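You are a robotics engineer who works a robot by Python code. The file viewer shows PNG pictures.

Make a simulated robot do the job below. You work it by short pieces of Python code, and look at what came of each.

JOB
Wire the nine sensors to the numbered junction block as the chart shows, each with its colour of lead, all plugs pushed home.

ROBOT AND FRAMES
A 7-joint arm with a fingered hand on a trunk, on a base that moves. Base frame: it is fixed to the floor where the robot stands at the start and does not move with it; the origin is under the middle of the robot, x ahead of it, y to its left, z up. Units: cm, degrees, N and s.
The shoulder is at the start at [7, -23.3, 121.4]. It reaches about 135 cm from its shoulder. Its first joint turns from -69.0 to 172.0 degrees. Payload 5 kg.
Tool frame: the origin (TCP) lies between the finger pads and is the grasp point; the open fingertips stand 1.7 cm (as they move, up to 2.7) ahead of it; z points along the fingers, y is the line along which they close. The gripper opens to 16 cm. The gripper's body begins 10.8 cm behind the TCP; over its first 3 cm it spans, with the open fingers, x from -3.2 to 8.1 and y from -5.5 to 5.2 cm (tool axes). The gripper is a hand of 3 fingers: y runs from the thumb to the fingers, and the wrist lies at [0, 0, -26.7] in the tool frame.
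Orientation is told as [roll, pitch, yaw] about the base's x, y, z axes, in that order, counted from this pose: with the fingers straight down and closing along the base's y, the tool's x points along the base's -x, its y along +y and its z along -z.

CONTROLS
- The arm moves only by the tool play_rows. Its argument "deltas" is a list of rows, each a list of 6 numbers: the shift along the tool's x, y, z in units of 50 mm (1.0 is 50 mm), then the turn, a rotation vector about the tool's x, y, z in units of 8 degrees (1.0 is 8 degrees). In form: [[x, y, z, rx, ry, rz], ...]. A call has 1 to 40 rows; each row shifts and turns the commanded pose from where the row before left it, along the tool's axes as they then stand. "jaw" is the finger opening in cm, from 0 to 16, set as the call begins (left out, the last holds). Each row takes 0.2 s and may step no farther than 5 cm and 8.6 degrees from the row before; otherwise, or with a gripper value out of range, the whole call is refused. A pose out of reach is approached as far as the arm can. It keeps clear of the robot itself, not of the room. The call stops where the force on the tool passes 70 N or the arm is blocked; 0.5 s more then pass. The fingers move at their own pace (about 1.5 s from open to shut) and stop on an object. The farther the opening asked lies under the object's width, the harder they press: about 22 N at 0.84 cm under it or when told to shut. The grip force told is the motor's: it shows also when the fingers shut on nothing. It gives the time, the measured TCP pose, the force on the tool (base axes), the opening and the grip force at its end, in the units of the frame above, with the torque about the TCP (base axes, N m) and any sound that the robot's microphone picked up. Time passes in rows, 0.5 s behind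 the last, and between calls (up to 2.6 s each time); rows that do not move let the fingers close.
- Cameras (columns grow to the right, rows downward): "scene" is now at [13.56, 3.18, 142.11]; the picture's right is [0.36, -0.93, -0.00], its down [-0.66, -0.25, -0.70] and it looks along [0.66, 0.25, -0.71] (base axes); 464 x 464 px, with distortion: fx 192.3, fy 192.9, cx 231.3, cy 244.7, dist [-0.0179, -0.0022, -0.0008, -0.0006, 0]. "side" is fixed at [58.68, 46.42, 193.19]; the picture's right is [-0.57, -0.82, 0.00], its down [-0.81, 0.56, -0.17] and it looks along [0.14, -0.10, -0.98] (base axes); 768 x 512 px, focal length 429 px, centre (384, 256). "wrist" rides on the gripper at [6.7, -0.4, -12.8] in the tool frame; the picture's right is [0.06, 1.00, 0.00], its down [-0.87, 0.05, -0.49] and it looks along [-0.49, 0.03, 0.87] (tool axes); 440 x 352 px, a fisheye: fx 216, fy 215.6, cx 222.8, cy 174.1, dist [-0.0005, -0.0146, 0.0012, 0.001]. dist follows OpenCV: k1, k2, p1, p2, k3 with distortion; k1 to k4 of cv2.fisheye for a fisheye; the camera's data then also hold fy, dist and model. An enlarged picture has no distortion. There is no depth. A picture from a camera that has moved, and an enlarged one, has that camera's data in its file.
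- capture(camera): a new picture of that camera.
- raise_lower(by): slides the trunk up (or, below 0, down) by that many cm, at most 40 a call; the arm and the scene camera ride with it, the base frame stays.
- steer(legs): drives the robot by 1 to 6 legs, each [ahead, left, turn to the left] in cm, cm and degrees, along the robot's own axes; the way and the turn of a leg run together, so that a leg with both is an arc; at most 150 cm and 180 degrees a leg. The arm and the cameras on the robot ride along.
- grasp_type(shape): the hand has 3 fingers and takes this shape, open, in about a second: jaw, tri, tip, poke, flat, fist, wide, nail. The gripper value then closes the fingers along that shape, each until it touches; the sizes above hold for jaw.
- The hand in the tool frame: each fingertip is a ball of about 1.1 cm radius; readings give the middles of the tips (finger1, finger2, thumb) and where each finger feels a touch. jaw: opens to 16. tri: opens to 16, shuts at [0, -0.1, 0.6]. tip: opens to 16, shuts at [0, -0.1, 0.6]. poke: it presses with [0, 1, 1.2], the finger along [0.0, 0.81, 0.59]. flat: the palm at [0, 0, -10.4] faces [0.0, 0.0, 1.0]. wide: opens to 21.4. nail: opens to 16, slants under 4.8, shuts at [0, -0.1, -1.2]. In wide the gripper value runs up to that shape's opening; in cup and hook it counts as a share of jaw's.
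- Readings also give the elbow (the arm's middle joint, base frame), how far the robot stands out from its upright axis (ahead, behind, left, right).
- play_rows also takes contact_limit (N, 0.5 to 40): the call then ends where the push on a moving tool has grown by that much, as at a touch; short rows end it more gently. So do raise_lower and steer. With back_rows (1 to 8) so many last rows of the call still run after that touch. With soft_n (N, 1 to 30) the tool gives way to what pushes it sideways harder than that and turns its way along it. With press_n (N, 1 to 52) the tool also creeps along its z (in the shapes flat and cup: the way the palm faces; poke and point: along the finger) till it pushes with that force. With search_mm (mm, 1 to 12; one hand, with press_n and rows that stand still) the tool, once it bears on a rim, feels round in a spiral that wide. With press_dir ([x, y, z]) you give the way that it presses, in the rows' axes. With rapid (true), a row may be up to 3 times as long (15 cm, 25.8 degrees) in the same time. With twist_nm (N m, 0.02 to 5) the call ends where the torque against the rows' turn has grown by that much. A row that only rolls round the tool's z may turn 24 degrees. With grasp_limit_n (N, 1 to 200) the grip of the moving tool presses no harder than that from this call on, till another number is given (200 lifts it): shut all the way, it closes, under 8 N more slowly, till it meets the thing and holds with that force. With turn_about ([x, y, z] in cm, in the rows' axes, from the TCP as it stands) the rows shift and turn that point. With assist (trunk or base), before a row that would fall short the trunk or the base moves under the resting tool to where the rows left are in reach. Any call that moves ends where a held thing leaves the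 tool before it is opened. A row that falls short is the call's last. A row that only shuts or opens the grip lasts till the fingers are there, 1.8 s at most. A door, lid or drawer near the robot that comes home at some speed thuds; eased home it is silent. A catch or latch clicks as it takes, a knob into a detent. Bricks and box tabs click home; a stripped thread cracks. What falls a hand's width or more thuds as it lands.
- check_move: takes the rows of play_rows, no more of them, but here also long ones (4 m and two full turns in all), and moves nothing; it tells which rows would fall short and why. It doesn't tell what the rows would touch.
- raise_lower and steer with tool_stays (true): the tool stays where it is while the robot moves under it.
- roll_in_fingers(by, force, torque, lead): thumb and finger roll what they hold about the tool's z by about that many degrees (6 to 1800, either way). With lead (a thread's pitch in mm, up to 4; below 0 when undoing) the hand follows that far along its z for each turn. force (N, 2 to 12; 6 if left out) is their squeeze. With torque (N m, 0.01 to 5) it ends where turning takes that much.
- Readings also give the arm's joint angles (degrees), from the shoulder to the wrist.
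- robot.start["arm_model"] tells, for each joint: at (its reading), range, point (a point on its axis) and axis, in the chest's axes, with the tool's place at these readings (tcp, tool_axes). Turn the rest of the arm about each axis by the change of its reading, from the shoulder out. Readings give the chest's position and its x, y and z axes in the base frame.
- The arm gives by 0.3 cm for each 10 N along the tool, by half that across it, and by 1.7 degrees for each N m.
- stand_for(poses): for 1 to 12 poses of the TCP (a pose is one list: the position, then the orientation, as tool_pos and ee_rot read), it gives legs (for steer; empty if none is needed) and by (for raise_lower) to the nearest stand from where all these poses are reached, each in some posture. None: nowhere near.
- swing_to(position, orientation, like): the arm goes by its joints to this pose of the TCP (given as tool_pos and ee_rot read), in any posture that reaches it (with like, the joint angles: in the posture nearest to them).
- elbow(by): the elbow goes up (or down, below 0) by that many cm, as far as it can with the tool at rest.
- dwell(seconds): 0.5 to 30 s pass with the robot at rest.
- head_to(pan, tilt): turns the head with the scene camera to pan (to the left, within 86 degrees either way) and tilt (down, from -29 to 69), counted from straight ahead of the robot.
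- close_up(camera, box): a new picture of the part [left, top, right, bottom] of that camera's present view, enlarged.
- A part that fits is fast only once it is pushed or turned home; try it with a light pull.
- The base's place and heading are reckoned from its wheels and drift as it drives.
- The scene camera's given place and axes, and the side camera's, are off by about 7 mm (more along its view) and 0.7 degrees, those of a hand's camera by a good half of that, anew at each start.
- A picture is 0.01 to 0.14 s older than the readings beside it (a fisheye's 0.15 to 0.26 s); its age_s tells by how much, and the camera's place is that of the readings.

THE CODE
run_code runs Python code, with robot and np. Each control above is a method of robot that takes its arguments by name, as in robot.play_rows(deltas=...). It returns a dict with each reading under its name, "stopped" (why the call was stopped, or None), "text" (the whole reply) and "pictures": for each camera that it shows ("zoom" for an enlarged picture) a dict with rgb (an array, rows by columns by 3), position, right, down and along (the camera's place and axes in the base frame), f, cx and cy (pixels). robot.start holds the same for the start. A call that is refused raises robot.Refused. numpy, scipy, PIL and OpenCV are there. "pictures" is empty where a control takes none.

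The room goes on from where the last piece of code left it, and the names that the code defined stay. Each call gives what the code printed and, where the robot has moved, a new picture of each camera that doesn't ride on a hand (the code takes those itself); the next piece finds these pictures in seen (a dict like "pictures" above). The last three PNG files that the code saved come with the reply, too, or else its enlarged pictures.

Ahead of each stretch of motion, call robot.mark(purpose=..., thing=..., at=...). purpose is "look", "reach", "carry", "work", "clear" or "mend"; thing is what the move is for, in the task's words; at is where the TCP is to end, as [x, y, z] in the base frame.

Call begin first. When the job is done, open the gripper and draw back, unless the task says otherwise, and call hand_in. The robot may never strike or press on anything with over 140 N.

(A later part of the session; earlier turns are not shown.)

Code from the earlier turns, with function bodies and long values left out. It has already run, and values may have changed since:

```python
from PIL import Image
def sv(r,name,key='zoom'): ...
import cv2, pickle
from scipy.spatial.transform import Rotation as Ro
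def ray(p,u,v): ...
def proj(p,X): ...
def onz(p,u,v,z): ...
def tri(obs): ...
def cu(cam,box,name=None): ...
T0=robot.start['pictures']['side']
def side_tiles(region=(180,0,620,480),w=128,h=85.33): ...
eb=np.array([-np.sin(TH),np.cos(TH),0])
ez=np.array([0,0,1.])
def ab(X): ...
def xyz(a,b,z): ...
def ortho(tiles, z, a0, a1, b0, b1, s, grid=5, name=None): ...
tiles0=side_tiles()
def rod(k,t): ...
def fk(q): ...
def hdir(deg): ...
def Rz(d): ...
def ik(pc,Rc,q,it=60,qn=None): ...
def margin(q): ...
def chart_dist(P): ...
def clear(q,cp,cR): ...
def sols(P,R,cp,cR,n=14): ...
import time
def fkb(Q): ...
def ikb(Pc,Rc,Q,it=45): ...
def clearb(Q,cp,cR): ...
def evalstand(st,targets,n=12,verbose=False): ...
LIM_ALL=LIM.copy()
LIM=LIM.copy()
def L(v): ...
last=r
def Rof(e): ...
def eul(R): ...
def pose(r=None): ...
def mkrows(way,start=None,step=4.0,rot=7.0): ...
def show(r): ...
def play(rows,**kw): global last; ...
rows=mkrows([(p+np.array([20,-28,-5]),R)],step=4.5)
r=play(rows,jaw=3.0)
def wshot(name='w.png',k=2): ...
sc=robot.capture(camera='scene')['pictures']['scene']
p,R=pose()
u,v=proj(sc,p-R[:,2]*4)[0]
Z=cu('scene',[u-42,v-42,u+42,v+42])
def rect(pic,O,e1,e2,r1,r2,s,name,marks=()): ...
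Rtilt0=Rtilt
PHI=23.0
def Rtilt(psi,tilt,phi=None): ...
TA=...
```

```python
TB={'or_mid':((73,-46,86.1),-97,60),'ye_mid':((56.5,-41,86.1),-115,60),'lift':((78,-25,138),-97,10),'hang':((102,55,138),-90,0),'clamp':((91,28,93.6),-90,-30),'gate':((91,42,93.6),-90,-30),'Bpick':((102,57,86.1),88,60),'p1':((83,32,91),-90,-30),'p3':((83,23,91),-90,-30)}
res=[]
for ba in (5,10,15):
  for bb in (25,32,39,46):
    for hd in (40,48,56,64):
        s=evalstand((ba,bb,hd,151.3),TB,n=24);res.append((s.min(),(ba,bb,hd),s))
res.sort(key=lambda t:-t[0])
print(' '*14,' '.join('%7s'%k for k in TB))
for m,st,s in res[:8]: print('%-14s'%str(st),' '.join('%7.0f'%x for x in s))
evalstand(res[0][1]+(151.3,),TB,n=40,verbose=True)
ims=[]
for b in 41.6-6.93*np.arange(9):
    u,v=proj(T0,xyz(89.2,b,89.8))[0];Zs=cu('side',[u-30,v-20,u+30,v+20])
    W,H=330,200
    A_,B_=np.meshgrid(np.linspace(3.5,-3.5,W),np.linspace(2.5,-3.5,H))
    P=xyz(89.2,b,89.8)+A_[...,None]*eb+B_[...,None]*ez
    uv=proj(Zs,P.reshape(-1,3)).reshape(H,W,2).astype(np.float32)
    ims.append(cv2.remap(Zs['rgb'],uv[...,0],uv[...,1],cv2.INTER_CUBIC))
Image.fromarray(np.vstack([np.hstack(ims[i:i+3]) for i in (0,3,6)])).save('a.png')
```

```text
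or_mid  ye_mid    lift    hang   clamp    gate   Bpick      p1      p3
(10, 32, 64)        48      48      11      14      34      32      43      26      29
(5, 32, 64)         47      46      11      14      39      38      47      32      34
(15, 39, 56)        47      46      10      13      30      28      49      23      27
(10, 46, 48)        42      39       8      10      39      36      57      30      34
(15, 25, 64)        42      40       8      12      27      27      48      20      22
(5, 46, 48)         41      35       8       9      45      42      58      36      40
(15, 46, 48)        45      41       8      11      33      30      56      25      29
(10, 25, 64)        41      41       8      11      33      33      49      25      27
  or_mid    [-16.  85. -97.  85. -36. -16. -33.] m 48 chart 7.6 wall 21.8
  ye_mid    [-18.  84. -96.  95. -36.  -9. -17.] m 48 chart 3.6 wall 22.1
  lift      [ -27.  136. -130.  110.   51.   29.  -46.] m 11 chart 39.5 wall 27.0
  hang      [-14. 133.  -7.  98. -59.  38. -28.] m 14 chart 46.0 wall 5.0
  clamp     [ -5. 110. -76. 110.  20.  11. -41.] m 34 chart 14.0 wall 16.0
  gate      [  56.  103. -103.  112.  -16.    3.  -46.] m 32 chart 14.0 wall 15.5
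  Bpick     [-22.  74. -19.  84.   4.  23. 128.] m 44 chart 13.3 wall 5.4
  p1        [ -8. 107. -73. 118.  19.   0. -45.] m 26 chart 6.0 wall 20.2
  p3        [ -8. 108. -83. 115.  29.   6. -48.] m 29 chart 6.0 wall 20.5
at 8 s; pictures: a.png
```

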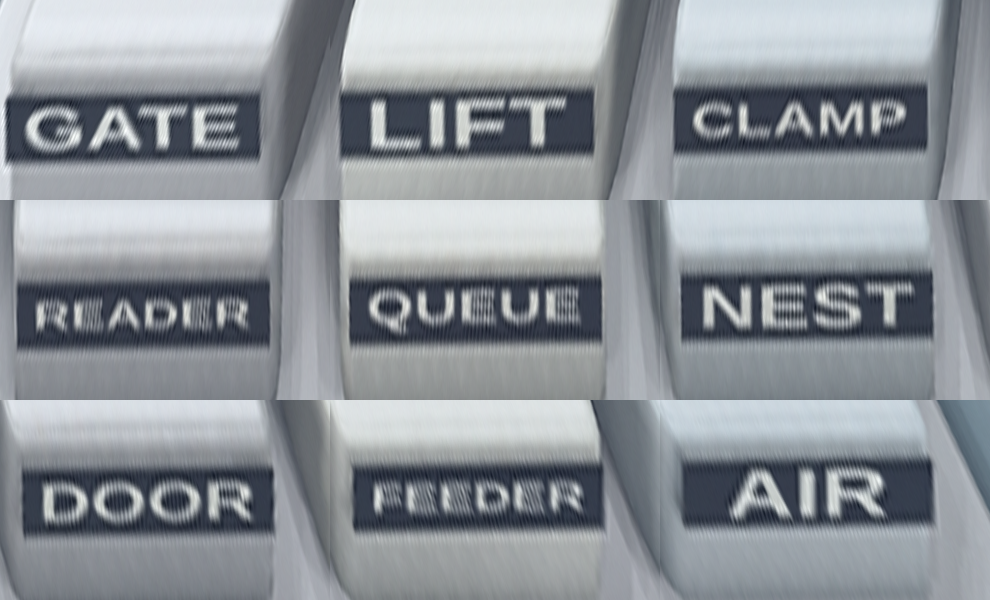

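```python
LIM_R=LIM.copy()
def simpath(q,way,cp,cR,verbose=True,step=3,rot=5,gain=0.25):
    global LIM
    sv_=LIM;LIM=LIM_ALL
    p,R,_,_=fk(q);p=cR@p+cp;R=cR@R;mid=LIM.mean(1);worst=99
    for name,P,Q in way:
        rv=Ro.from_matrix(R.T@Q).as_rotvec();n=max(1,int(np.ceil(max(np.linalg.norm(P-p)/step,np.degrees(np.linalg.norm(rv))/rot))))
        mm=99;cc=99;ww=99;err=0
        for i in range(1,n+1):
            Pi=cR.T@(p+(P-p)*i/n-cp);Ri=cR.T@R@Ro.from_rotvec(rv*i/n).as_matrix()
            for k in range(6):
                pp,RR,pts,axs=fk(q);e=np.r_[(Pi-pp)/30,Ro.from_matrix(Ri@RR.T).as_rotvec()]
                J=np.vstack([np.cross(axs,pp-pts).T/30,axs.T]);m=np.minimum(q-LIM[:,0],LIM[:,1]-q)
                g=-np.sign(q-mid)*np.exp(-m/0.25)*(gain if k<3 else 0)
                dq=g+J.T@np.linalg.solve(J@J.T+1e-4*np.eye(6),e-J@g);dq*=min(1,0.25/(np.abs(dq).max()+1e-9))
                q=np.clip(q+dq,LIM[:,0],LIM[:,1])
            c,w=clear(q,cp,cR);mm=min(mm,margin(q));cc=min(cc,c);ww=min(ww,w);err=max(err,np.abs(e).max())
        p,R=P,Q;worst=min(worst,mm if err<0.02 else -1)
        if verbose: print('  %-8s'%name,np.degrees(q).round(0),'min margin %.0f chart %.1f wall %.1f err %.3f'%(mm,cc,ww,err))
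    LIM=sv_
    return q,worst
def W(name,c,psi,t): return (name,xyz(*c),Rtilt(psi,t))
for st in [(5,35,60),(8,44,50)]:
  for th in (20,-10,-30):
    print(st,th);cp=xyz(st[0],st[1],151.3);cR=Rz(25+st[2])
    q,_=ik(cR.T@(xyz(73,-46,86.1)-cp),cR.T@Rtilt(-97,60),np.radians([-16,85,-97,85,-36,-16,-33]))
    simpath(q,[W('pick',(73,-46,86.1),-97,60),W('lift',(80,-30,136),-95,50),W('mid',(98,10,138),-90,(50+th)/2),W('hang',(102,55,136),-90,th),W('lay',(102,40,115),-90,-20),W('clamp',(91,28,94),-90,-30),
      W('up',(94,22,106),-90,-10),W('yaw',(97,30,104),0,10),W('pre',(102,50,95),88,50),W('B',(102,57,86.1),88,60),W('up',(100,48,112),60,30),W('yaw',(92,36,112),-30,0),W('p1',(83,32,91),-90,-30)],cp,cR)
```

```text
(5, 35, 60) 20
  pick     [-12.  86. -95.  78. -40. -13. -41.] min margin 44 chart 6.6 wall 27.2 err 0.000
  lift     [-13. 142. -93. 113. -30.   6. -57.] min margin 5 chart 7.4 wall 24.3 err 0.000
  mid      [ -7. 140. -43. 104. -68.  24. -55.] min margin 0 chart 32.3 wall 9.0 err 0.000
  hang     [-36. 144.  -1.  83. -71.  44. -40.] min margin 3 chart 39.9 wall 5.0 err 0.000
  lay      [ 13. 111. -43. 100. -38.  23. -42.] min margin 8 chart 28.5 wall 5.0 err 0.000
  clamp    [ 20. 107. -84. 104.   1.  17. -48.] min margin 36 chart 14.0 wall 6.2 err 0.000
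  up       [ 15. 118. -67. 108. -27.  17. -47.] min margin 29 chart 14.6 wall 13.0 err 0.000
  yaw      [  -1.  113.  -44.  110.  -39.   -2. -128.] min margin 30 chart 18.0 wall 12.0 err 0.000
  pre      [ -66.  125.  -28.   83.   66.    5. -172.] min margin 0 chart 17.4 wall 2.2 err 0.270
  B        [ -66.  119.  -10.   75.   72.    7. -172.] min margin 0 chart 26.9 wall -1.6 err 1.086
  up       [ -37.  140.  -44.  111.   27.   -1. -165.] min margin 0 chart 20.2 wall -0.1 err 0.787
  yaw      [ -2. 116. -33. 113. -49.  12. -93.] min margin 9 chart 18.6 wall 10.5 err 0.000
  p1       [ 17. 105. -84. 112.   4.   7. -48.] min margin 31 chart 6.0 wall 15.2 err 0.000
(5, 35, 60) -10
  pick     [-12.  86. -95.  78. -40. -13. -41.] min margin 44 chart 6.6 wall 27.2 err 0.000
  lift     [-13. 142. -93. 113. -30.   6. -57.] min margin 5 chart 7.4 wall 24.3 err 0.000
  mid      [  6. 138. -48. 102. -64.  29. -60.] min margin 0 chart 32.7 wall 9.0 err 0.021
  hang     [-14. 126.  -5.  94. -54.  36. -32.] min margin 10 chart 41.1 wall 5.0 err 0.000
  lay      [ 12. 112. -43. 100. -37.  24. -42.] min margin 23 chart 28.5 wall 5.0 err 0.000
  clamp    [ 19. 107. -84. 104.   1.  17. -48.] min margin 35 chart 14.0 wall 6.2 err 0.000
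  up       [ 15. 118. -67. 108. -26.  17. -47.] min margin 29 chart 14.6 wall 13.0 err 0.000
  yaw      [  -1.  113.  -44.  110.  -39.   -2. -128.] min margin 29 chart 18.0 wall 12.0 err 0.000
  pre      [ -66.  125.  -28.   83.   66.    5. -172.] min margin 0 chart 17.4 wall 2.2 err 0.270
  B        [ -66.  119.  -10.   75.   72.    7. -172.] min margin 0 chart 26.9 wall -1.6 err 1.086
  up       [ -37.  140.  -44.  111.   27.   -1. -165.] min margin 0 chart 20.2 wall -0.1 err 0.787
  yaw      [ -2. 116. -33. 113. -49.  12. -93.] min margin 9 chart 18.6 wall 10.5 err 0.000
  p1       [ 17. 105. -84. 112.   4.   7. -48.] min margin 31 chart 6.0 wall 15.2 err 0.000
(5, 35, 60) -30
  pick     [-12.  86. -95.  78. -40. -13. -41.] min margin 44 chart 6.6 wall 27.2 err 0.000
  lift     [-13. 142. -93. 113. -30.   6. -57.] min margin 5 chart 7.4 wall 24.3 err 0.000
  mid      [ 15. 137. -52. 101. -61.  33. -62.] min margin 0 chart 32.6 wall 9.0 err 0.046
  hang     [  8. 114. -17.  98. -46.  31. -33.] min margin 11 chart 41.5 wall 5.0 err 0.000
  lay      [ 13. 111. -44. 100. -38.  23. -43.] min margin 34 chart 28.5 wall 5.0 err 0.000
  clamp    [ 20. 107. -84. 104.   1.  17. -48.] min margin 36 chart 14.0 wall 6.2 err 0.000
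  up       [ 15. 118. -67. 108. -27.  17. -47.] min margin 29 chart 14.6 wall 13.0 err 0.000
  yaw      [  -0.  113.  -44.  110.  -39.   -2. -128.] min margin 30 chart 18.0 wall 12.0 err 0.000
  pre      [ -66.  125.  -28.   83.   66.    5. -172.] min margin 0 chart 17.4 wall 2.2 err 0.270
  B        [ -66.  119.  -10.   75.   72.    7. -172.] min margin 0 chart 26.9 wall -1.6 err 1.086
  up       [ -37.  140.  -44.  111.   27.   -1. -165.] min margin 0 chart 20.2 wall -0.1 err 0.787
  yaw      [ -2. 116. -33. 113. -49.  12. -93.] min margin 9 chart 18.6 wall 10.5 err 0.000
  p1       [ 17. 105. -84. 112.   4.   7. -48.] min margin 31 chart 6.0 wall 15.2 err 0.000
(8, 44, 50) 20
  pick     [ -8.  87. -91.  73. -42. -18. -52.] min margin 42 chart 7.4 wall 26.8 err 0.000
  lift     [ -5. 142. -84. 109. -41.   1. -65.] min margin 5 chart 8.3 wall 23.7 err 0.000
  mid      [ -9. 140. -34. 105. -70.  21. -58.] min margin 4 chart 32.3 wall 9.0 err 0.000
  hang     [-37. 145.   9.  89. -73.  39. -40.] min margin 2 chart 39.9 wall 5.0 err 0.000
  lay      [  4. 108. -29. 102. -44.  22. -48.] min margin 7 chart 28.5 wall 5.0 err 0.000
  clamp    [ 13. 105. -72. 104.  -5.  19. -54.] min margin 38 chart 14.0 wall 6.2 err 0.000
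  up       [ 10. 115. -57. 109. -31.  16. -53.] min margin 32 chart 14.6 wall 13.0 err 0.000
  yaw      [  -7.  111.  -33.  112.  -42.   -4. -134.] min margin 32 chart 18.0 wall 12.0 err 0.000
  pre      [ -66.  131.  -28.   85.   68.    7. -172.] min margin 0 chart 17.4 wall 0.7 err 0.369
  B        [ -66.  127.  -12.   78.   74.    8. -172.] min margin 0 chart 29.0 wall -3.2 err 1.110
  up       [ -39.  143.  -38.  113.   27.   -1. -171.] min margin 0 chart 20.4 wall -1.7 err 0.847
  yaw      [ -9. 116. -22. 115. -51.  10. -97.] min margin 4 chart 18.6 wall 10.5 err 0.000
  p1       [ 10. 103. -73. 112.  -1.   9. -55.] min margin 29 chart 6.0 wall 15.2 err 0.000
(8, 44, 50) -10
  pick     [ -8.  87. -91.  73. -42. -18. -52.] min margin 42 chart 7.4 wall 26.8 err 0.000
  lift     [ -5. 142. -84. 109. -41.   1. -65.] min margin 5 chart 8.3 wall 23.7 err 0.000
  mid      [  3. 137. -40. 103. -66.  27. -63.] min margin 3 chart 32.9 wall 9.0 err 0.000
  hang     [-19. 127.   4.  98. -54.  35. -34.] min margin 11 chart 41.1 wall 5.0 err 0.000
  lay      [  2. 109. -29. 102. -42.  23. -47.] min margin 22 chart 28.5 wall 5.0 err 0.000
  clamp    [ 12. 105. -71. 104.  -4.  19. -54.] min margin 38 chart 14.0 wall 6.2 err 0.000
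  up       [  9. 116. -57. 109. -30.  16. -52.] min margin 31 chart 14.6 wall 13.0 err 0.000
  yaw      [  -8.  111.  -33.  112.  -41.   -4. -134.] min margin 32 chart 18.0 wall 12.0 err 0.000
  pre      [ -66.  131.  -28.   85.   68.    7. -172.] min margin 0 chart 17.4 wall 0.7 err 0.369
  B        [ -66.  127.  -12.   78.   74.    8. -172.] min margin 0 chart 29.0 wall -3.2 err 1.110
  up       [ -39.  143.  -38.  113.   27.   -1. -171.] min margin 0 chart 20.4 wall -1.7 err 0.847
  yaw      [ -9. 116. -22. 115. -51.  10. -97.] min margin 4 chart 18.6 wall 10.5 err 0.000
  p1       [ 10. 103. -73. 112.  -1.   9. -55.] min margin 29 chart 6.0 wall 15.2 err 0.000
(8, 44, 50) -30
  pick     [ -8.  87. -91.  73. -42. -18. -52.] min margin 42 chart 7.4 wall 26.8 err 0.000
  lift     [ -5. 142. -84. 109. -41.   1. -65.] min margin 5 chart 8.3 wall 23.7 err 0.000
  mid      [ 11. 135. -44. 102. -63.  31. -66.] min margin 3 chart 33.2 wall 9.0 err 0.000
  hang     [ -2. 114.  -6. 102. -45.  32. -34.] min margin 13 chart 41.5 wall 5.0 err 0.000
  lay      [  2. 109. -29. 102. -41.  23. -47.] min margin 33 chart 28.5 wall 5.0 err 0.000
  clamp    [ 11. 105. -71. 104.  -4.  19. -54.] min margin 38 chart 14.0 wall 6.2 err 0.000
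  up       [  9. 116. -57. 109. -30.  16. -52.] min margin 31 chart 14.6 wall 13.0 err 0.000
  yaw      [  -8.  111.  -33.  112.  -41.   -4. -134.] min margin 32 chart 18.0 wall 12.0 err 0.000
  pre      [ -66.  131.  -28.   85.   68.    7. -172.] min margin 0 chart 17.4 wall 0.7 err 0.369
  B        [ -66.  127.  -12.   78.   74.    8. -172.] min margin 0 chart 29.0 wall -3.2 err 1.110
  up       [ -39.  143.  -38.  113.   27.   -1. -171.] min margin 0 chart 20.4 wall -1.7 err 0.847
  yaw      [ -9. 116. -22. 115. -51.  10. -97.] min margin 4 chart 18.6 wall 10.5 err 0.000
  p1       [ 10. 103. -73. 112.  -1.   9. -55.] min margin 29 chart 6.0 wall 15.2 err 0.000
at 8 s; pictures: none, as the robot has not moved
```

```python
def bestori(st,c,psis,tilts,q0s):
    global LIM
    LIM=LIM_ALL
    cp=xyz(st[0],st[1],st[3]);cR=Rz(25+st[2])
    combos=[(p_,t_) for p_ in psis for t_ in tilts];n=len(q0s)
    Rs=np.repeat([cR.T@Rtilt(p_,t_) for p_,t_ in combos],n,0);Ps=np.tile(cR.T@(xyz(*c)-cp),(len(Rs),1))
    Q,ok=ikb(Ps,Rs,np.tile(np.radians(q0s),(len(combos),1)),it=60)
    cc,ww=clearb(Q,cp,cR);m=np.degrees(np.minimum(Q-LIM[:,0],LIM[:,1]-Q)).min(1)
    LIM=LIM_R
    return np.where(ok&(cc>3)&(ww>2)&(Q[:,2]<np.radians(60)),m,-1).reshape(len(psis),len(tilts),n).max(2)
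psis=[-180,-150,-120,-90,-60,-30];tilts=[-45,-30,0,30,60,80]
for st in [(5,35,60,151.3),(0,35,50,154)]:
  for c in [(80,-30,136),(100,5,137),(102,55,135)]:
    print(st,c,'rows psi',psis,'cols tilt',tilts);print(bestori(st,c,psis,tilts,[[-10,100,-70,100,-30,10,-50],[0,60,-30,100,-30,10,-50]]).round(0))
```

```text
(5, 35, 60, 151.3) (80, -30, 136) rows psi [-180, -150, -120, -90, -60, -30] cols tilt [-45, -30, 0, 30, 60, 80]
[[ 5.  8. 12. 18. 17. -1.]
 [ 1.  5. 12. 14. 24.  1.]
 [ 0.  4. 12. 10. 14. 20.]
 [ 5.  6. 12. 10.  7. 15.]
 [10. 12. 12. 12.  9. 16.]
 [12. 17. 12. 13. 14. -1.]]
(5, 35, 60, 151.3) (100, 5, 137) rows psi [-180, -150, -120, -90, -60, -30] cols tilt [-45, -30, 0, 30, 60, 80]
[[ 7.  9. 11. -1. -1. -1.]
 [ 2.  8. 11. -1. -1. -1.]
 [ 7.  4. 11. -1. -1. -1.]
 [14.  9. 11.  9.  5.  3.]
 [-1. -1. 11. 10.  8.  4.]
 [-1. -1. 11. 10. 12. 10.]]
(5, 35, 60, 151.3) (102, 55, 135) rows psi [-180, -150, -120, -90, -60, -30] cols tilt [-45, -30, 0, 30, 60, 80]
[[19. 19. 16. -1. -1. -1.]
 [24. 28. 16. -1. -1. -1.]
 [30. 33. 16. -1. -1. -1.]
 [37. 33. 16. -1. -1. -1.]
 [-1. -1. 16.  4. -1. -1.]
 [-1. -1. 16. 10.  0. -1.]]
(0, 35, 50, 154) (80, -30, 136) rows psi [-180, -150, -120, -90, -60, -30] cols tilt [-45, -30, 0, 30, 60, 80]
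[[10. 10. 10. 19. 10. -1.]
 [ 9. 11. 10. 15. 10. -1.]
 [11. 12. 10. 11. 13. 13.]
 [17. 16.  9.  8. 11. 13.]
 [11. 20.  9.  3.  8. 15.]
 [10. 22. 10.  7. 10.  4.]]
(0, 35, 50, 154) (100, 5, 137) rows psi [-180, -150, -120, -90, -60, -30] cols tilt [-45, -30, 0, 30, 60, 80]
[[22. 22. 18. -1. -1. -1.]
 [19. 22. 18. -1. -1. -1.]
 [19. 22. 18. -1. -1. -1.]
 [25. 23. 18. 11.  3. -1.]
 [-1. -1. 18. 15.  9.  2.]
 [-1. -1. 17. 19. 20. 11.]]
(0, 35, 50, 154) (102, 55, 135) rows psi [-180, -150, -120, -90, -60, -30] cols tilt [-45, -30, 0, 30, 60, 80]
[[16. 16.  9. -1. -1. -1.]
 [33. 25.  9. -1. -1. -1.]
 [40. 30.  9. -1. -1. -1.]
 [38. 28.  9. -1. -1. -1.]
 [-1. -1.  9. -1. -1. -1.]
 [-1. -1.  9.  6. -1. -1.]]
at 8 s; pictures: none, as the robot has not moved
```

```python
def chest(r=None):
    r=r or last; return np.array(r['chest position'],float),np.array(r['chest axes'],float).T
def qnow(r=None): return np.radians((r or last)['joint angles'])
cp,cR=chest();p,R=pose()
pp,RR,_,_=fk(qnow());print(cR@pp+cp,p)
way=[W('a',(62,-25,130),-160,0),W('hover',(74,-33,116),-110,15)]
q,_=simpath(qnow(),way,cp,cR)
rows=mkrows([(w[1],w[2]) for w in way],step=4.5,rot=8);print(len(rows),robot.check_move(deltas=rows)['text'])
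for f in np.linspace(0.1,1,10):
    cpi=xyz(3*f,35*f,151.3);cRi=Rz(80*f)
    q,ok=ik(cRi.T@(way[-1][1]-cpi),cRi.T@way[-1][2],q);q,_=simpath(q,[way[-1]],cpi,cRi)
simpath(q,[W('pre',(75.5,-41,92),-97,60),W('pick',(75,-46,86.1),-97,60)],cpi,cRi);
```

```text
[ 48.45  10.21 144.77] [ 48.65  10.28 144.44]
  a        [ 128.   13. -121.  111.  -57.   27.   27.] min margin 19 chart 35.0 wall 45.0 err 0.000
  hover    [ 114.   -0. -131.   87.  -67.   24.  -38.] min margin 16 chart 28.2 wall 30.6 err 0.000
16 every row is in reach
fingertips at the last pose, as now bent (base frame): [[79.6, -1.0, 116.1], [78.2, 1.6, 115.4], [83.3, 2.7, 115.5]]
  hover    [ 115.   13. -133.   92.  -68.   20.  -38.] min margin 14 chart 28.2 wall 30.6 err 0.000
  hover    [ 116.   26. -135.   97.  -71.   16.  -39.] min margin 12 chart 28.2 wall 30.6 err 0.000
  hover    [ 118.   40. -136.  101.  -74.   12.  -41.] min margin 10 chart 28.2 wall 30.3 err 0.000
  hover    [ 122.   55. -138.  104.  -80.    7.  -44.] min margin 4 chart 28.2 wall 29.7 err 0.000
  hover    [ 130.   71. -143.  106.  -84.    2.  -49.] min margin 0 chart 27.4 wall 29.0 err 0.059
  hover    [ 122.   90. -120.  105.  -84.   -7.  -54.] min margin 0 chart 24.3 wall 24.3 err 0.429
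  hover    [ 23. 113. -49. 108. -73.   5. -57.] min margin 11 chart 28.2 wall 29.3 err 0.000
  hover    [ 26. 124. -69. 107. -58.  10. -59.] min margin 23 chart 28.2 wall 29.7 err 0.000
  hover    [ 30. 130. -86. 105. -48.  14. -63.] min margin 17 chart 28.2 wall 30.0 err 0.000
  hover    [  33.  135. -103.  100.  -39.   18.  -66.] min margin 12 chart 28.2 wall 30.2 err 0.000
  pre      [  9.  94. -97.  84. -55. -19. -48.] min margin 15 chart 7.5 wall 24.1 err 0.000
  pick     [  4.  87. -99.  74. -48. -15. -49.] min margin 31 chart 7.8 wall 24.4 err 0.000
at 8 s; pictures: scene, side
```

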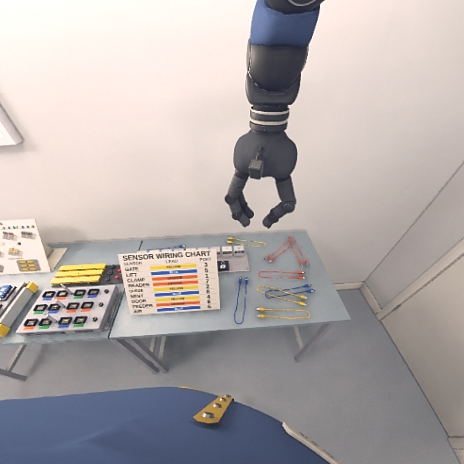

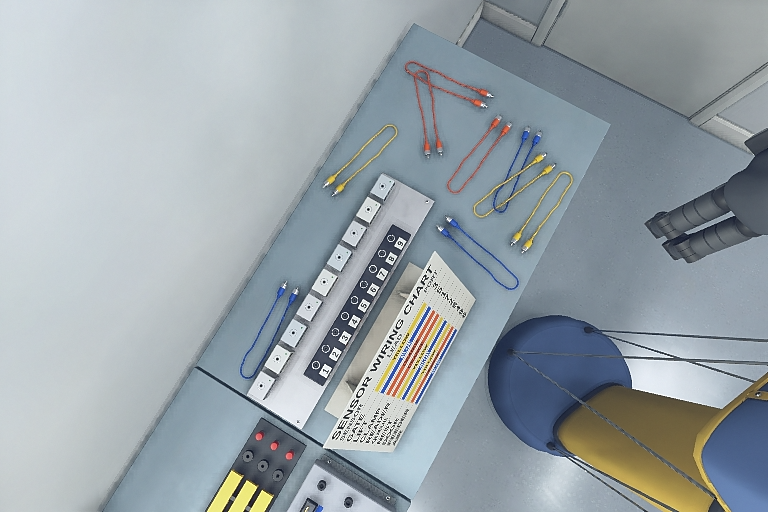

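```python
for hv in [((70,-45,104),-110,0),((70,-45,104),-130,-20),((65,-48,102),-100,10),((76,-42,106),-120,-15),((60,-50,104),-140,0)]:
    print(hv)
    way=[W('a',(58,-28,126),-170,0),W('hover',*hv)]
    q,w_=simpath(qnow(),way,cp,cR,verbose=False);out=[(np.degrees(q).round(0),round(w_))]
    for f in np.linspace(0.05,1,20):
        cpi=xyz(3*f,35*f,151.3);cRi=Rz(80*f)
        LIM=LIM_ALL;q,ok=ik(cRi.T@(way[-1][1]-cpi),cRi.T@way[-1][2],q);LIM=LIM_R;q,w_=simpath(q,[way[-1]],cpi,cRi,verbose=False);out.append((np.degrees(q).round(0),round(w_)))
    for o in out[::4]:print('  ',o)
```

```text
((70, -45, 104), -110, 0)
   (array([ 102.,   22., -125.,   90.,  -59.,   11.,  -50.]), 19)
   (array([ 103.,   49., -125.,   96.,  -64.,    6.,  -56.]), 20)
   (array([ 104.,   77., -122.,   99.,  -72.,    0.,  -65.]), 12)
   (array([  90.,  104., -104.,   97.,  -76.,   -2.,  -78.]), 8)
   (array([  67.,  123., -103.,   91.,  -58.,   12.,  -84.]), 24)
   (array([  64.,  135., -123.,   78.,  -41.,   27.,  -88.]), 12)
((70, -45, 104), -130, -20)
   (array([  97.,   36., -118.,   96.,  -46.,    8.,  -36.]), 19)
   (array([  95.,   62., -115.,  100.,  -51.,    6.,  -44.]), 32)
   (array([  93.,   89., -110.,  101.,  -56.,    7.,  -54.]), 28)
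   (array([  82.,  112., -103.,   97.,  -54.,   14.,  -63.]), 30)
   (array([  72.,  129., -110.,   88.,  -43.,   27.,  -69.]), 18)
   (array([  73.,  141., -126.,   72.,  -33.,   42.,  -73.]), 6)
((65, -48, 102), -100, 10)
   (array([ 103.,   21., -128.,   96.,  -64.,    3.,  -56.]), 19)
   (array([ 103.,   49., -128.,  101.,  -69.,   -3.,  -62.]), 15)
   (array([ 104.,   79., -124.,  104.,  -76.,  -10.,  -72.]), 8)
   (array([  85.,  106., -104.,  102.,  -76.,  -11.,  -84.]), 8)
   (array([  64.,  125., -106.,   96.,  -55.,    1.,  -91.]), 22)
   (array([  61.,  136., -128.,   84.,  -36.,   16.,  -95.]), 11)
((76, -42, 106), -120, -15)
   (array([ 100.,   25., -120.,   86.,  -50.,   16.,  -43.]), 19)
   (array([  99.,   52., -119.,   92.,  -55.,   12.,  -50.]), 28)
   (array([ 100.,   79., -115.,   95.,  -62.,   10.,  -59.]), 22)
   (array([  91.,  104., -104.,   92.,  -68.,   11.,  -71.]), 16)
   (array([  73.,  123., -103.,   85.,  -55.,   24.,  -78.]), 24)
   (array([  70.,  135., -120.,   71.,  -43.,   39.,  -82.]), 12)
((60, -50, 104), -140, 0)
   (array([ 103.,   33., -125.,  102.,  -61.,    5.,  -21.]), 19)
   (array([ 104.,   61., -124.,  106.,  -67.,    1.,  -29.]), 17)
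   (array([ 102.,   90., -117.,  106.,  -76.,   -4.,  -40.]), 8)
   (array([ 77., 114., -98., 103., -69.,   1., -51.]), 15)
   (array([  62.,  130., -108.,   95.,  -49.,   14.,  -58.]), 17)
   (array([  63.,  140., -131.,   80.,  -34.,   29.,  -61.]), 7)
at 8 s; pictures: none, as the robot has not moved
```

```python
robot.mark(purpose='reach',thing='orange lead for CLAMP',at=L(xyz(74.5,-45.5,86.7)))
way=[W('a',(60,-26,126),-172,0),W('hover',(72,-40,107),-115,-5)]
rows=mkrows([(w[1],w[2]) for w in way],step=4.5,rot=8);print(len(rows),robot.check_move(deltas=rows)['text'])
r=play(rows,jaw=2.7);show(r)
VIEWS=[]
def wview(tag,tiles=None):
    r=robot.capture(camera='wrist');w=r['pictures']['wrist']
    d=dict(tag=tag,pic=w,p=np.array(last['tool_pos']),e=np.array(last['ee_rot']),tips=last['fingertips'],base=last['robot x, y, heading'],zooms=[])
    VIEWS.append(d);return d
v=wview('hover0');wshot('a.png')
w=v['pic'];print({a:b for a,b in w.items() if a!='rgb'})
p,R=pose();np.set_printoptions(precision=4)
print(R.T@(w['position']-p),R.T@w['right'],R.T@w['down'],R.T@w['along'])
z=cu('wrist',[180,100,260,164]);print({a:b for a,b in z.items() if a!='rgb'},z['rgb'].shape);np.set_printoptions(precision=2)
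```

```text
16 every row is in reach
fingertips at the last pose, as now bent (base frame): [[80.6, -7.9, 106.3], [79.4, -5.2, 106.6], [84.6, -4.6, 106.8]]
t 12.1 stopped: None
  tool_pos [81.81, -5.81, 107.2] | ee_rot [-1.9, -4.6, 112.8] | ft_force [1.5, 0.0, -0.7] | torque [0.01, 0.01, -0.01] | opening 2.63 | grip_force 0.0 | fingertips [[1.53, 2.43, 0.74], [-1.47, 2.46, 0.75], [0.03, -2.65, 0.47]] | joint angles [105.5, 20.3, -125.3, 93.1, -54.8, 14.1, -40.0] | elbow [59.31, -40.0, 163.15]
  * joints allow a turn about the tool's z of [220.0, -140.0]
{'position': array([ 84.89, -12.83, 119.33]), 'right': array([-0.9 , -0.44, -0.04]), 'down': array([-0.39,  0.73,  0.56]), 'along': array([-0.22,  0.51, -0.83]), 'f': 216.0, 'cx': 222.8, 'cy': 174.1, 'fy': 215.6, 'dist': array([-0.  , -0.01,  0.  ,  0.  ]), 'model': 'fisheye', 'age_s': 0.198}
[  6.6675  -0.5402 -12.6947] [0.0648 0.9979 0.0003] [-0.8699  0.0568 -0.4899] [-0.4888  0.0314  0.8719]
{'position': array([ 84.89, -12.83, 119.33]), 'right': array([-0.8954, -0.4436, -0.0385]), 'down': array([-0.3882,  0.735 ,  0.5559]), 'along': array([-0.2182,  0.5127, -0.8304]), 'f': 1124.9, 'cx': 235.6, 'cy': 450.4, 'age_s': 0.198} (440, 440, 3)
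at 12 s; pictures: scene, side, a.png
```

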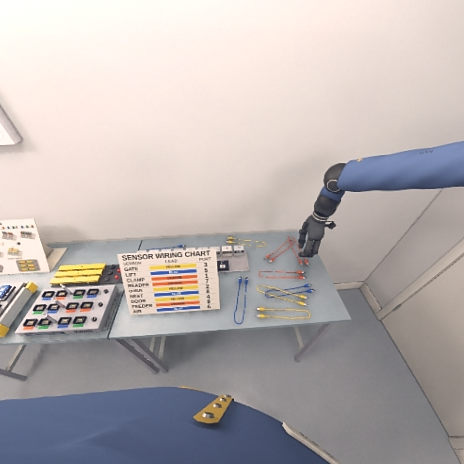

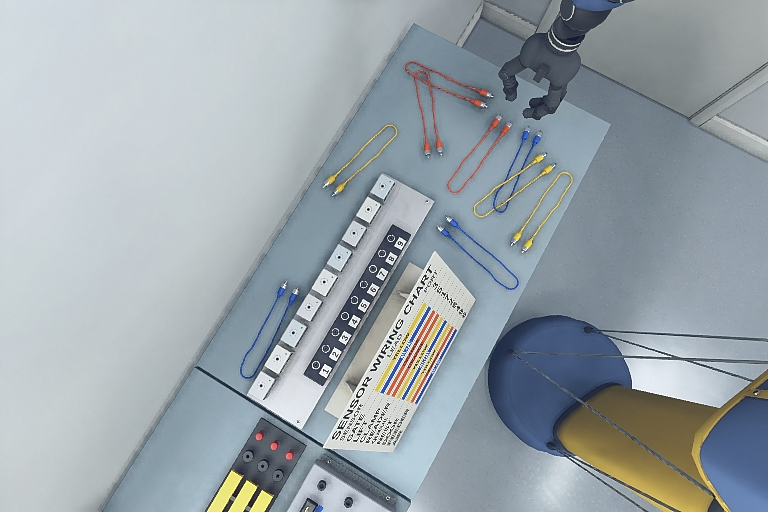

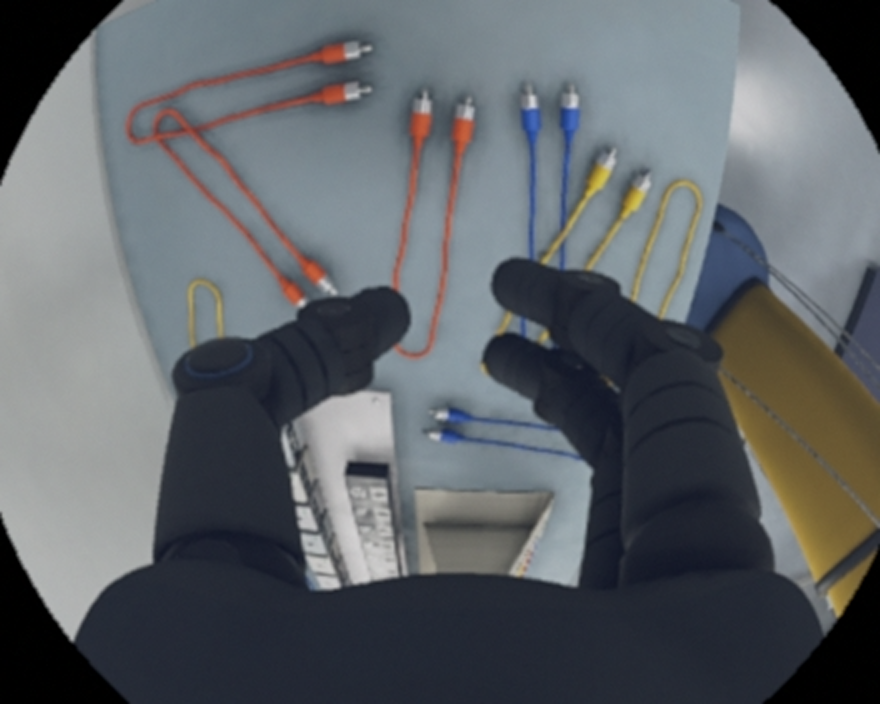

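```python
from scipy.optimize import minimize,least_squares
ANG=np.linspace(0,2*np.pi,40,endpoint=False)
def pproj(p,X):
    X=np.asarray(X,float)-p['position'];c=X@p['along']
    return np.stack([(X@p['right'])/c*p['f']+p['cx'],(X@p['down'])/c*p.get('fy',p['f'])+p['cy']],-1)
def circ(O,d,t,r):
    e1=np.cross(d,[0.3,0.5,0.81]);e1/=np.linalg.norm(e1);e2=np.cross(d,e1)
    return O+d*t+r*(np.cos(ANG)[:,None]*e1+np.sin(ANG)[:,None]*e2)
PARTS={'pin':[(-0.95,0.05),(-0.87,0.2),(-0.68,0.29),(0,0.29)],'sleeve':[(0,0.76),(1.08,0.76)],'body':[(1.08,0.75),(2.8,0.75),(2.91,0.70),(2.96,0.6)],'cone':[(2.96,0.47),(4.02,0.3)]}
def hull(p,O,d,part,sc=1,off=(0,0)):
    uv=pproj(p,np.vstack([circ(O,d,t,r) for t,r in PARTS[part]]))
    return cv2.convexHull((((uv-off)+0.5)*sc-0.5).astype(np.float32))[:,0]
def fill(im,h,val): cv2.fillConvexPoly(im,np.round(h*16).astype(np.int32),val,cv2.LINE_8,4)
def cmask(rgb,col):
    f=rgb.astype(np.float32);R_,G_,B_=f[...,0],f[...,1],f[...,2];mx=f.max(2)+12
    if col=='o': c=(R_-np.maximum(B_,G_))/mx;lo,hi=0.14,0.36
    elif col=='y': c=(np.minimum(R_,G_*1.15)-B_)/mx-np.clip((R_*0.62-G_)/mx,0,1)*5;lo,hi=0.18,0.42
    else: c=(B_-R_)/mx;lo,hi=0.40,0.56
    return np.clip((c-lo)/(hi-lo),0,1)
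def render(p,O,d,shape,off,sc=2):
    im=np.zeros((shape[0]*sc,shape[1]*sc),np.uint8)
    fill(im,hull(p,O,d,'body',sc,off),255);fill(im,hull(p,O,d,'cone',sc,off),255)
    if (p['position']-O)@d<1.08: fill(im,hull(p,O,d,'sleeve',sc,off),0)
    return cv2.resize(im,(shape[1],shape[0]),interpolation=cv2.INTER_AREA).astype(np.float32)/255
def overlay(p,O,d,im=None,col=(0,255,0),k=1):
    im=cv2.resize(p['rgb'],None,fx=k,fy=k,interpolation=cv2.INTER_CUBIC) if im is None else im
    for part in PARTS: cv2.polylines(im,[np.round(hull(p,O,d,part,k)*16).astype(np.int32)],True,col,1,cv2.LINE_AA,4)
    return im
def fitgen(pics,col,par2pose,x0,steps,prior=None,valid=None,sigs=(0.25,0.08,0.025),pad=1.2):
    x=np.array(x0,float);steps=np.array(steps,float)
    for sg in sigs:
        O,d=par2pose(x);dat=[]
        for i,p in enumerate(pics):
            s=p['f']/((O-p['position'])@p['along']);h=np.vstack([hull(p,O,d,k) for k in PARTS]);H,Wd=p['rgb'].shape[:2]
            lo=np.maximum(0,(h.min(0)-pad*s).astype(int));hi=np.minimum([Wd,H],(h.max(0)+pad*s).astype(int))
            m=cmask(p['rgb'][lo[1]:hi[1],lo[0]:hi[0]],col)
            reg=np.zeros(m.shape,np.uint8)
            for k in ('sleeve','body','cone'): fill(reg,hull(p,O,d,k,1,lo),255)
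            dist=cv2.distanceTransform(255-reg,cv2.DIST_L2,3);wt=(dist<s*(0.25+2.2*sg)).astype(np.float32)
            e=np.zeros(m.shape,np.uint8);tail=np.vstack([circ(O,d,4.25,0.45),circ(O,d,5.5,0.8)]);fill(e,cv2.convexHull((pproj(p,tail)-lo).astype(np.float32))[:,0],1);wt[e>0]*=0.0
            if valid is not None and valid[i] is not None: wt*=valid[i][lo[1]:hi[1],lo[0]:hi[0]]
            b=max(0.8,sg*s);dat.append((p,lo,m,wt,b,s))
        def res(y):
            O,d=par2pose(y*steps);out=[]
            for p,lo,m,wt,b,s in dat:
                k=max(1,int(b/1.5));out.append((cv2.GaussianBlur((render(p,O,d,m.shape,lo)-m)*wt,(0,0),b)[::k,::k]*k/s*10).ravel())
            if prior is not None: out.append(prior(y*steps))
            return np.concatenate(out)
        y=x/steps;h_=max(0.25,sg*5);r0=res(y);lam=1e-3
        for it in range(12):
            J=np.stack([(res(y+h_*e)-res(y-h_*e))/(2*h_) for e in np.eye(len(y))],1);JJ=J.T@J;g=J.T@r0;okk=False
            for _ in range(5):
                dy=-np.linalg.solve(JJ+lam*np.diag(np.diag(JJ)+1e-9),g);r1=res(y+dy)
                if r1@r1<r0@r0: y=y+dy;r0=r1;lam/=3;okk=True;break
                lam*=10
            if not okk or np.abs(dy).max()<0.02:break
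        x=y*steps
    return x,float(r0@r0)
def flatpose(z): return lambda x:(xyz(x[0],x[1],z),-hdir(x[2]))
def zoomat(cam,full,X,half,name=None):
    u,v=proj(full,X)[0];H,Wd=full['rgb'].shape[:2];hx=half*(1.5 if cam=='side' else 1)
    u=np.clip(u,hx,Wd-hx);v=np.clip(v,half,H-half)
    return cu(cam,[u-hx,v-half,u+hx,v+half],name)
def besttile(tiles,X):
    sc_=[]
    for p in tiles:
        u,v=pproj(p,X);H,Wd=p['rgb'].shape[:2];sc_.append(min(u,v,Wd-u,H-v))
    return tiles[int(np.argmax(sc_))]
# rough face centres from the map: a,b,psi,colour
PL={'bn1':(73.95,-12.85,-11,'b'),'bn2':(73.25,-16.15,-10,'b'),'om1':(74.8,-48.1,-96,'o'),'om2':(71.4,-47.7,-97,'o'),'bm1':(66.6,-48.8,-83,'b'),'bm2':(63.3,-49.2,-86,'b'),
 'ym1':(59.5,-44.6,-117,'y'),'ym2':(56.0,-43.1,-114,'y'),'ot1':(80.0,-48.8,184,'o'),'ot2':(80.0,-52.2,183,'o'),'yf1':(55.8,-18.8,85,'y'),'yf2':(52.4,-18.5,86,'y'),
 'od1':(86.2,-28.6,125,'o'),'od2':(83.6,-31.0,131,'o'),'yr1':(105.5,-7.8,75,'y'),'yr2':(102.1,-7.0,73,'y'),'bf1':(100.5,19.7,-85,'b'),'bf2':(97.1,19.5,-88,'b')}
SIDE0={};ims=[];t0=time.time()
for k,(a,b,ps,c) in PL.items():
    p=besttile(tiles0,xyz(a,b,85.7)-2*hdir(ps));x,e=fitgen([p],c,flatpose(85.7),[a,b,ps],[0.1,0.1,2]);SIDE0[k]=(x,p)
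    O,d=flatpose(85.7)(x);u,v=pproj(p,O+1.5*d);im=overlay(p,O,d,k=2);ims.append(cv2.getRectSubPix(im,(280,280),(2*u,2*v)));print(k,x,round(e,2))
Image.fromarray(np.vstack([np.hstack(ims[i:i+6]) for i in (0,6,12)])).save('a.png');print(time.time()-t0)
```

```text
bn1 [ 73.91 -12.83 -12.06] 10.74
bn2 [ 73.22 -16.09 -11.52] 10.07
om1 [ 74.73 -47.78 -96.89] 4.33
om2 [ 71.39 -47.38 -96.84] 3.8
bm1 [ 66.59 -48.59 -82.58] 6.52
bm2 [ 63.29 -49.04 -87.99] 5.3
ym1 [  59.54  -44.32 -111.69] 3.65
ym2 [  56.03  -42.82 -112.74] 5.7
ot1 [ 79.81 -48.78 186.13] 9.5
ot2 [ 79.78 -52.24 185.09] 10.94
yf1 [ 55.67 -18.7   85.11] 3.24
yf2 [ 52.37 -18.35  83.94] 2.92
od1 [ 86.15 -28.56 125.45] 2.79
od2 [ 83.58 -30.93 130.63] 2.58
yr1 [105.28  -7.72  76.47] 6.57
yr2 [102.01  -6.93  76.54] 5.27
bf1 [100.35  19.62 -85.33] 11.85
bf2 [ 97.02  19.34 -85.3 ] 13.05
4.167597770690918
at 12 s; pictures: a.png
```

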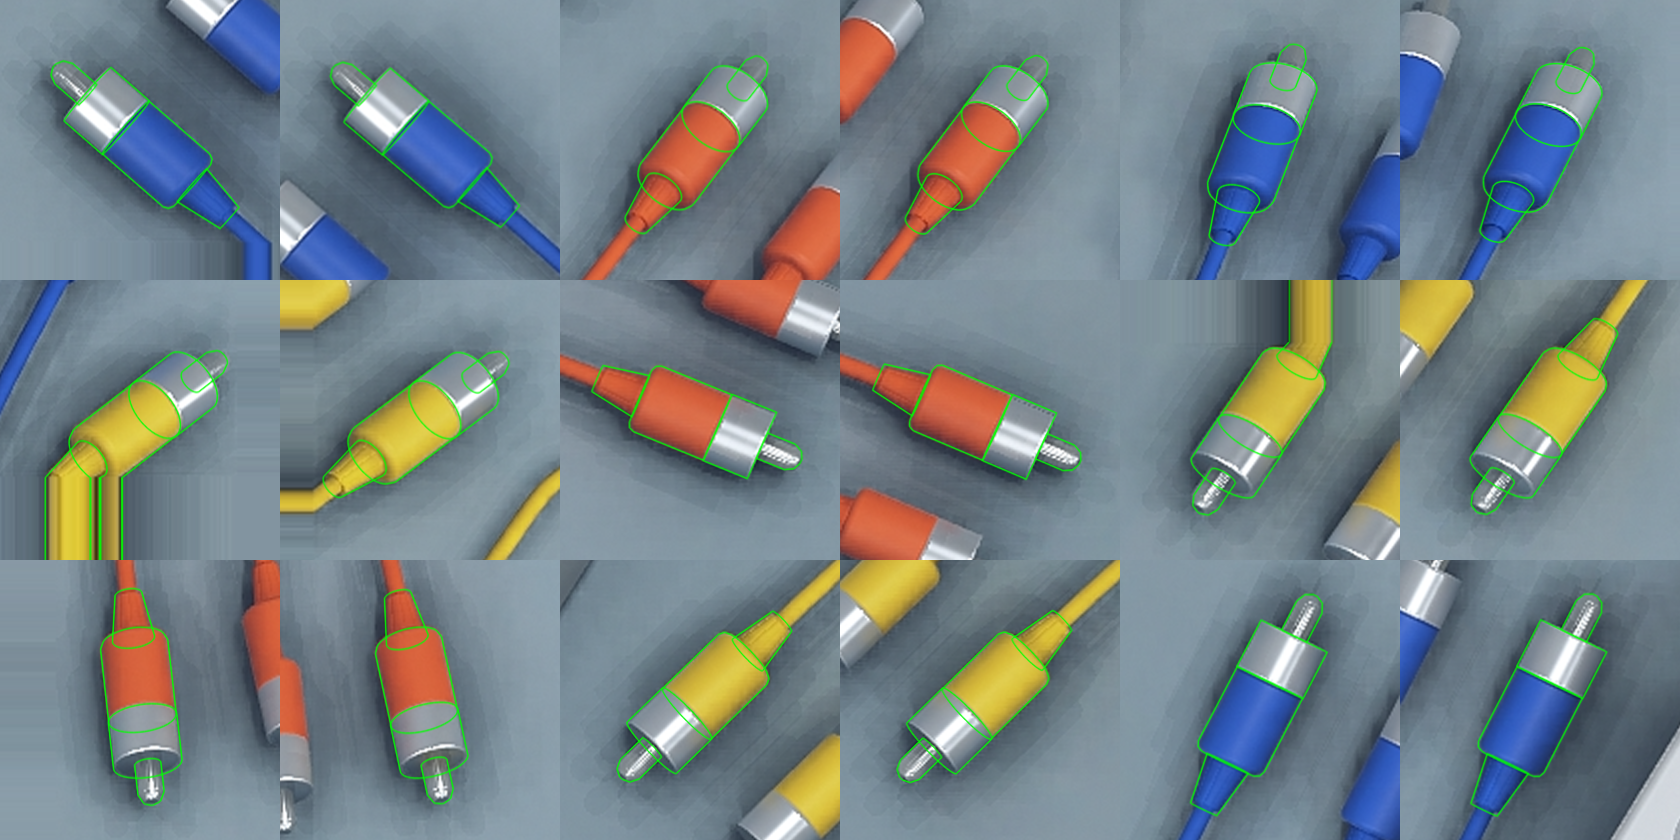

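```python
OBS=[]   # (camera data, kind, stand, feature, u, v)
def meta(p): return {k:v for k,v in p.items() if k!='rgb'}
STAND=0
def addobs(kind,p,feat,uv,sig=1.0): OBS.append(dict(kind=kind,p=meta(p),st=STAND,feat=feat,uv=np.array(uv,float),sig=sig))
for k,(x,p) in SIDE0.items():
    O,d=flatpose(85.7)(x);addobs('side',p,k,pproj(p,O+2*d))
def wristplugs(keys,name='a.png',add=True):
    w=robot.capture(camera='wrist')['pictures']['wrist'];ims=[];out={}
    for k in keys:
        x0=SIDE0[k][0];O,d=flatpose(85.7)(x0);dist=np.linalg.norm(O-w['position'])
        p=zoomat('wrist',w,O+2*d,max(36,216*4.5/dist))
        x,e=fitgen([p],PL[k][3],flatpose(85.7),x0,[0.1,0.1,2],sigs=(0.5,0.25,0.08,0.025),pad=2.0)
        O,d=flatpose(85.7)(x);print(k,x,'diff',x-x0,round(e,1));out[k]=x
        if add: addobs('wrist',p,k,pproj(p,O+2*d))
        ims.append(cv2.resize(overlay(p,O,d),(330,330)))
    while len(ims)%4: ims.append(ims[0]*0)
    Image.fromarray(np.vstack([np.hstack(ims[i:i+4]) for i in range(0,len(ims),4)])).save(name);return out
wristplugs(['om1','om2','bm1','bm2','ym1','ym2','ot1','ot2','od2','bn1','bn2'])
def ballpts(cam,C,r=1.1):
    v=C-cam;D=np.linalg.norm(v);v/=D
    return circ(C,v,-r*r/D,r*np.sqrt(1-r*r/D/D))
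z=cu('wrist',[160,110,300,210]);p,R=pose()
im=cv2.resize((255*(z['rgb']/255.)**0.6).astype(np.uint8),None,fx=2,fy=2,interpolation=cv2.INTER_CUBIC)
for t in last['fingertips']:
    uv=pproj(z,ballpts(z['position'],p+R@np.array(t)))*2+0.5;cv2.polylines(im,[np.round(uv*16).astype(np.int32)],True,(0,255,0),1,cv2.LINE_AA,4)
Image.fromarray(im).save('b.png')
```

```text
om1 [ 74.36 -47.11 -97.51] diff [-0.37  0.68 -0.62] 19.7
om2 [ 71.19 -46.71 -97.03] diff [-0.21  0.67 -0.18] 18.4
bm1 [ 66.64 -47.88 -82.49] diff [0.05 0.72 0.1 ] 30.8
bm2 [ 63.47 -48.3  -87.87] diff [0.18 0.75 0.12] 32.2
ym1 [  59.79  -43.77 -112.47] diff [ 0.25  0.55 -0.78] 31.0
ym2 [  56.46  -42.34 -112.67] diff [0.43 0.48 0.07] 33.0
ot1 [ 79.11 -47.93 185.1 ] diff [-0.7   0.85 -1.03] 19.2
ot2 [ 79.11 -51.25 184.88] diff [-0.67  0.99 -0.22] 18.2
od2 [ 82.81 -30.94 130.18] diff [-0.76 -0.02 -0.45] 33.6
bn1 [ 73.67 -13.85 -15.29] diff [-0.24 -1.02 -3.23] 39.4
bn2 [ 73.03 -16.9  -13.26] diff [-0.19 -0.81 -1.75] 37.1
at 12 s; pictures: a.png, b.png
```

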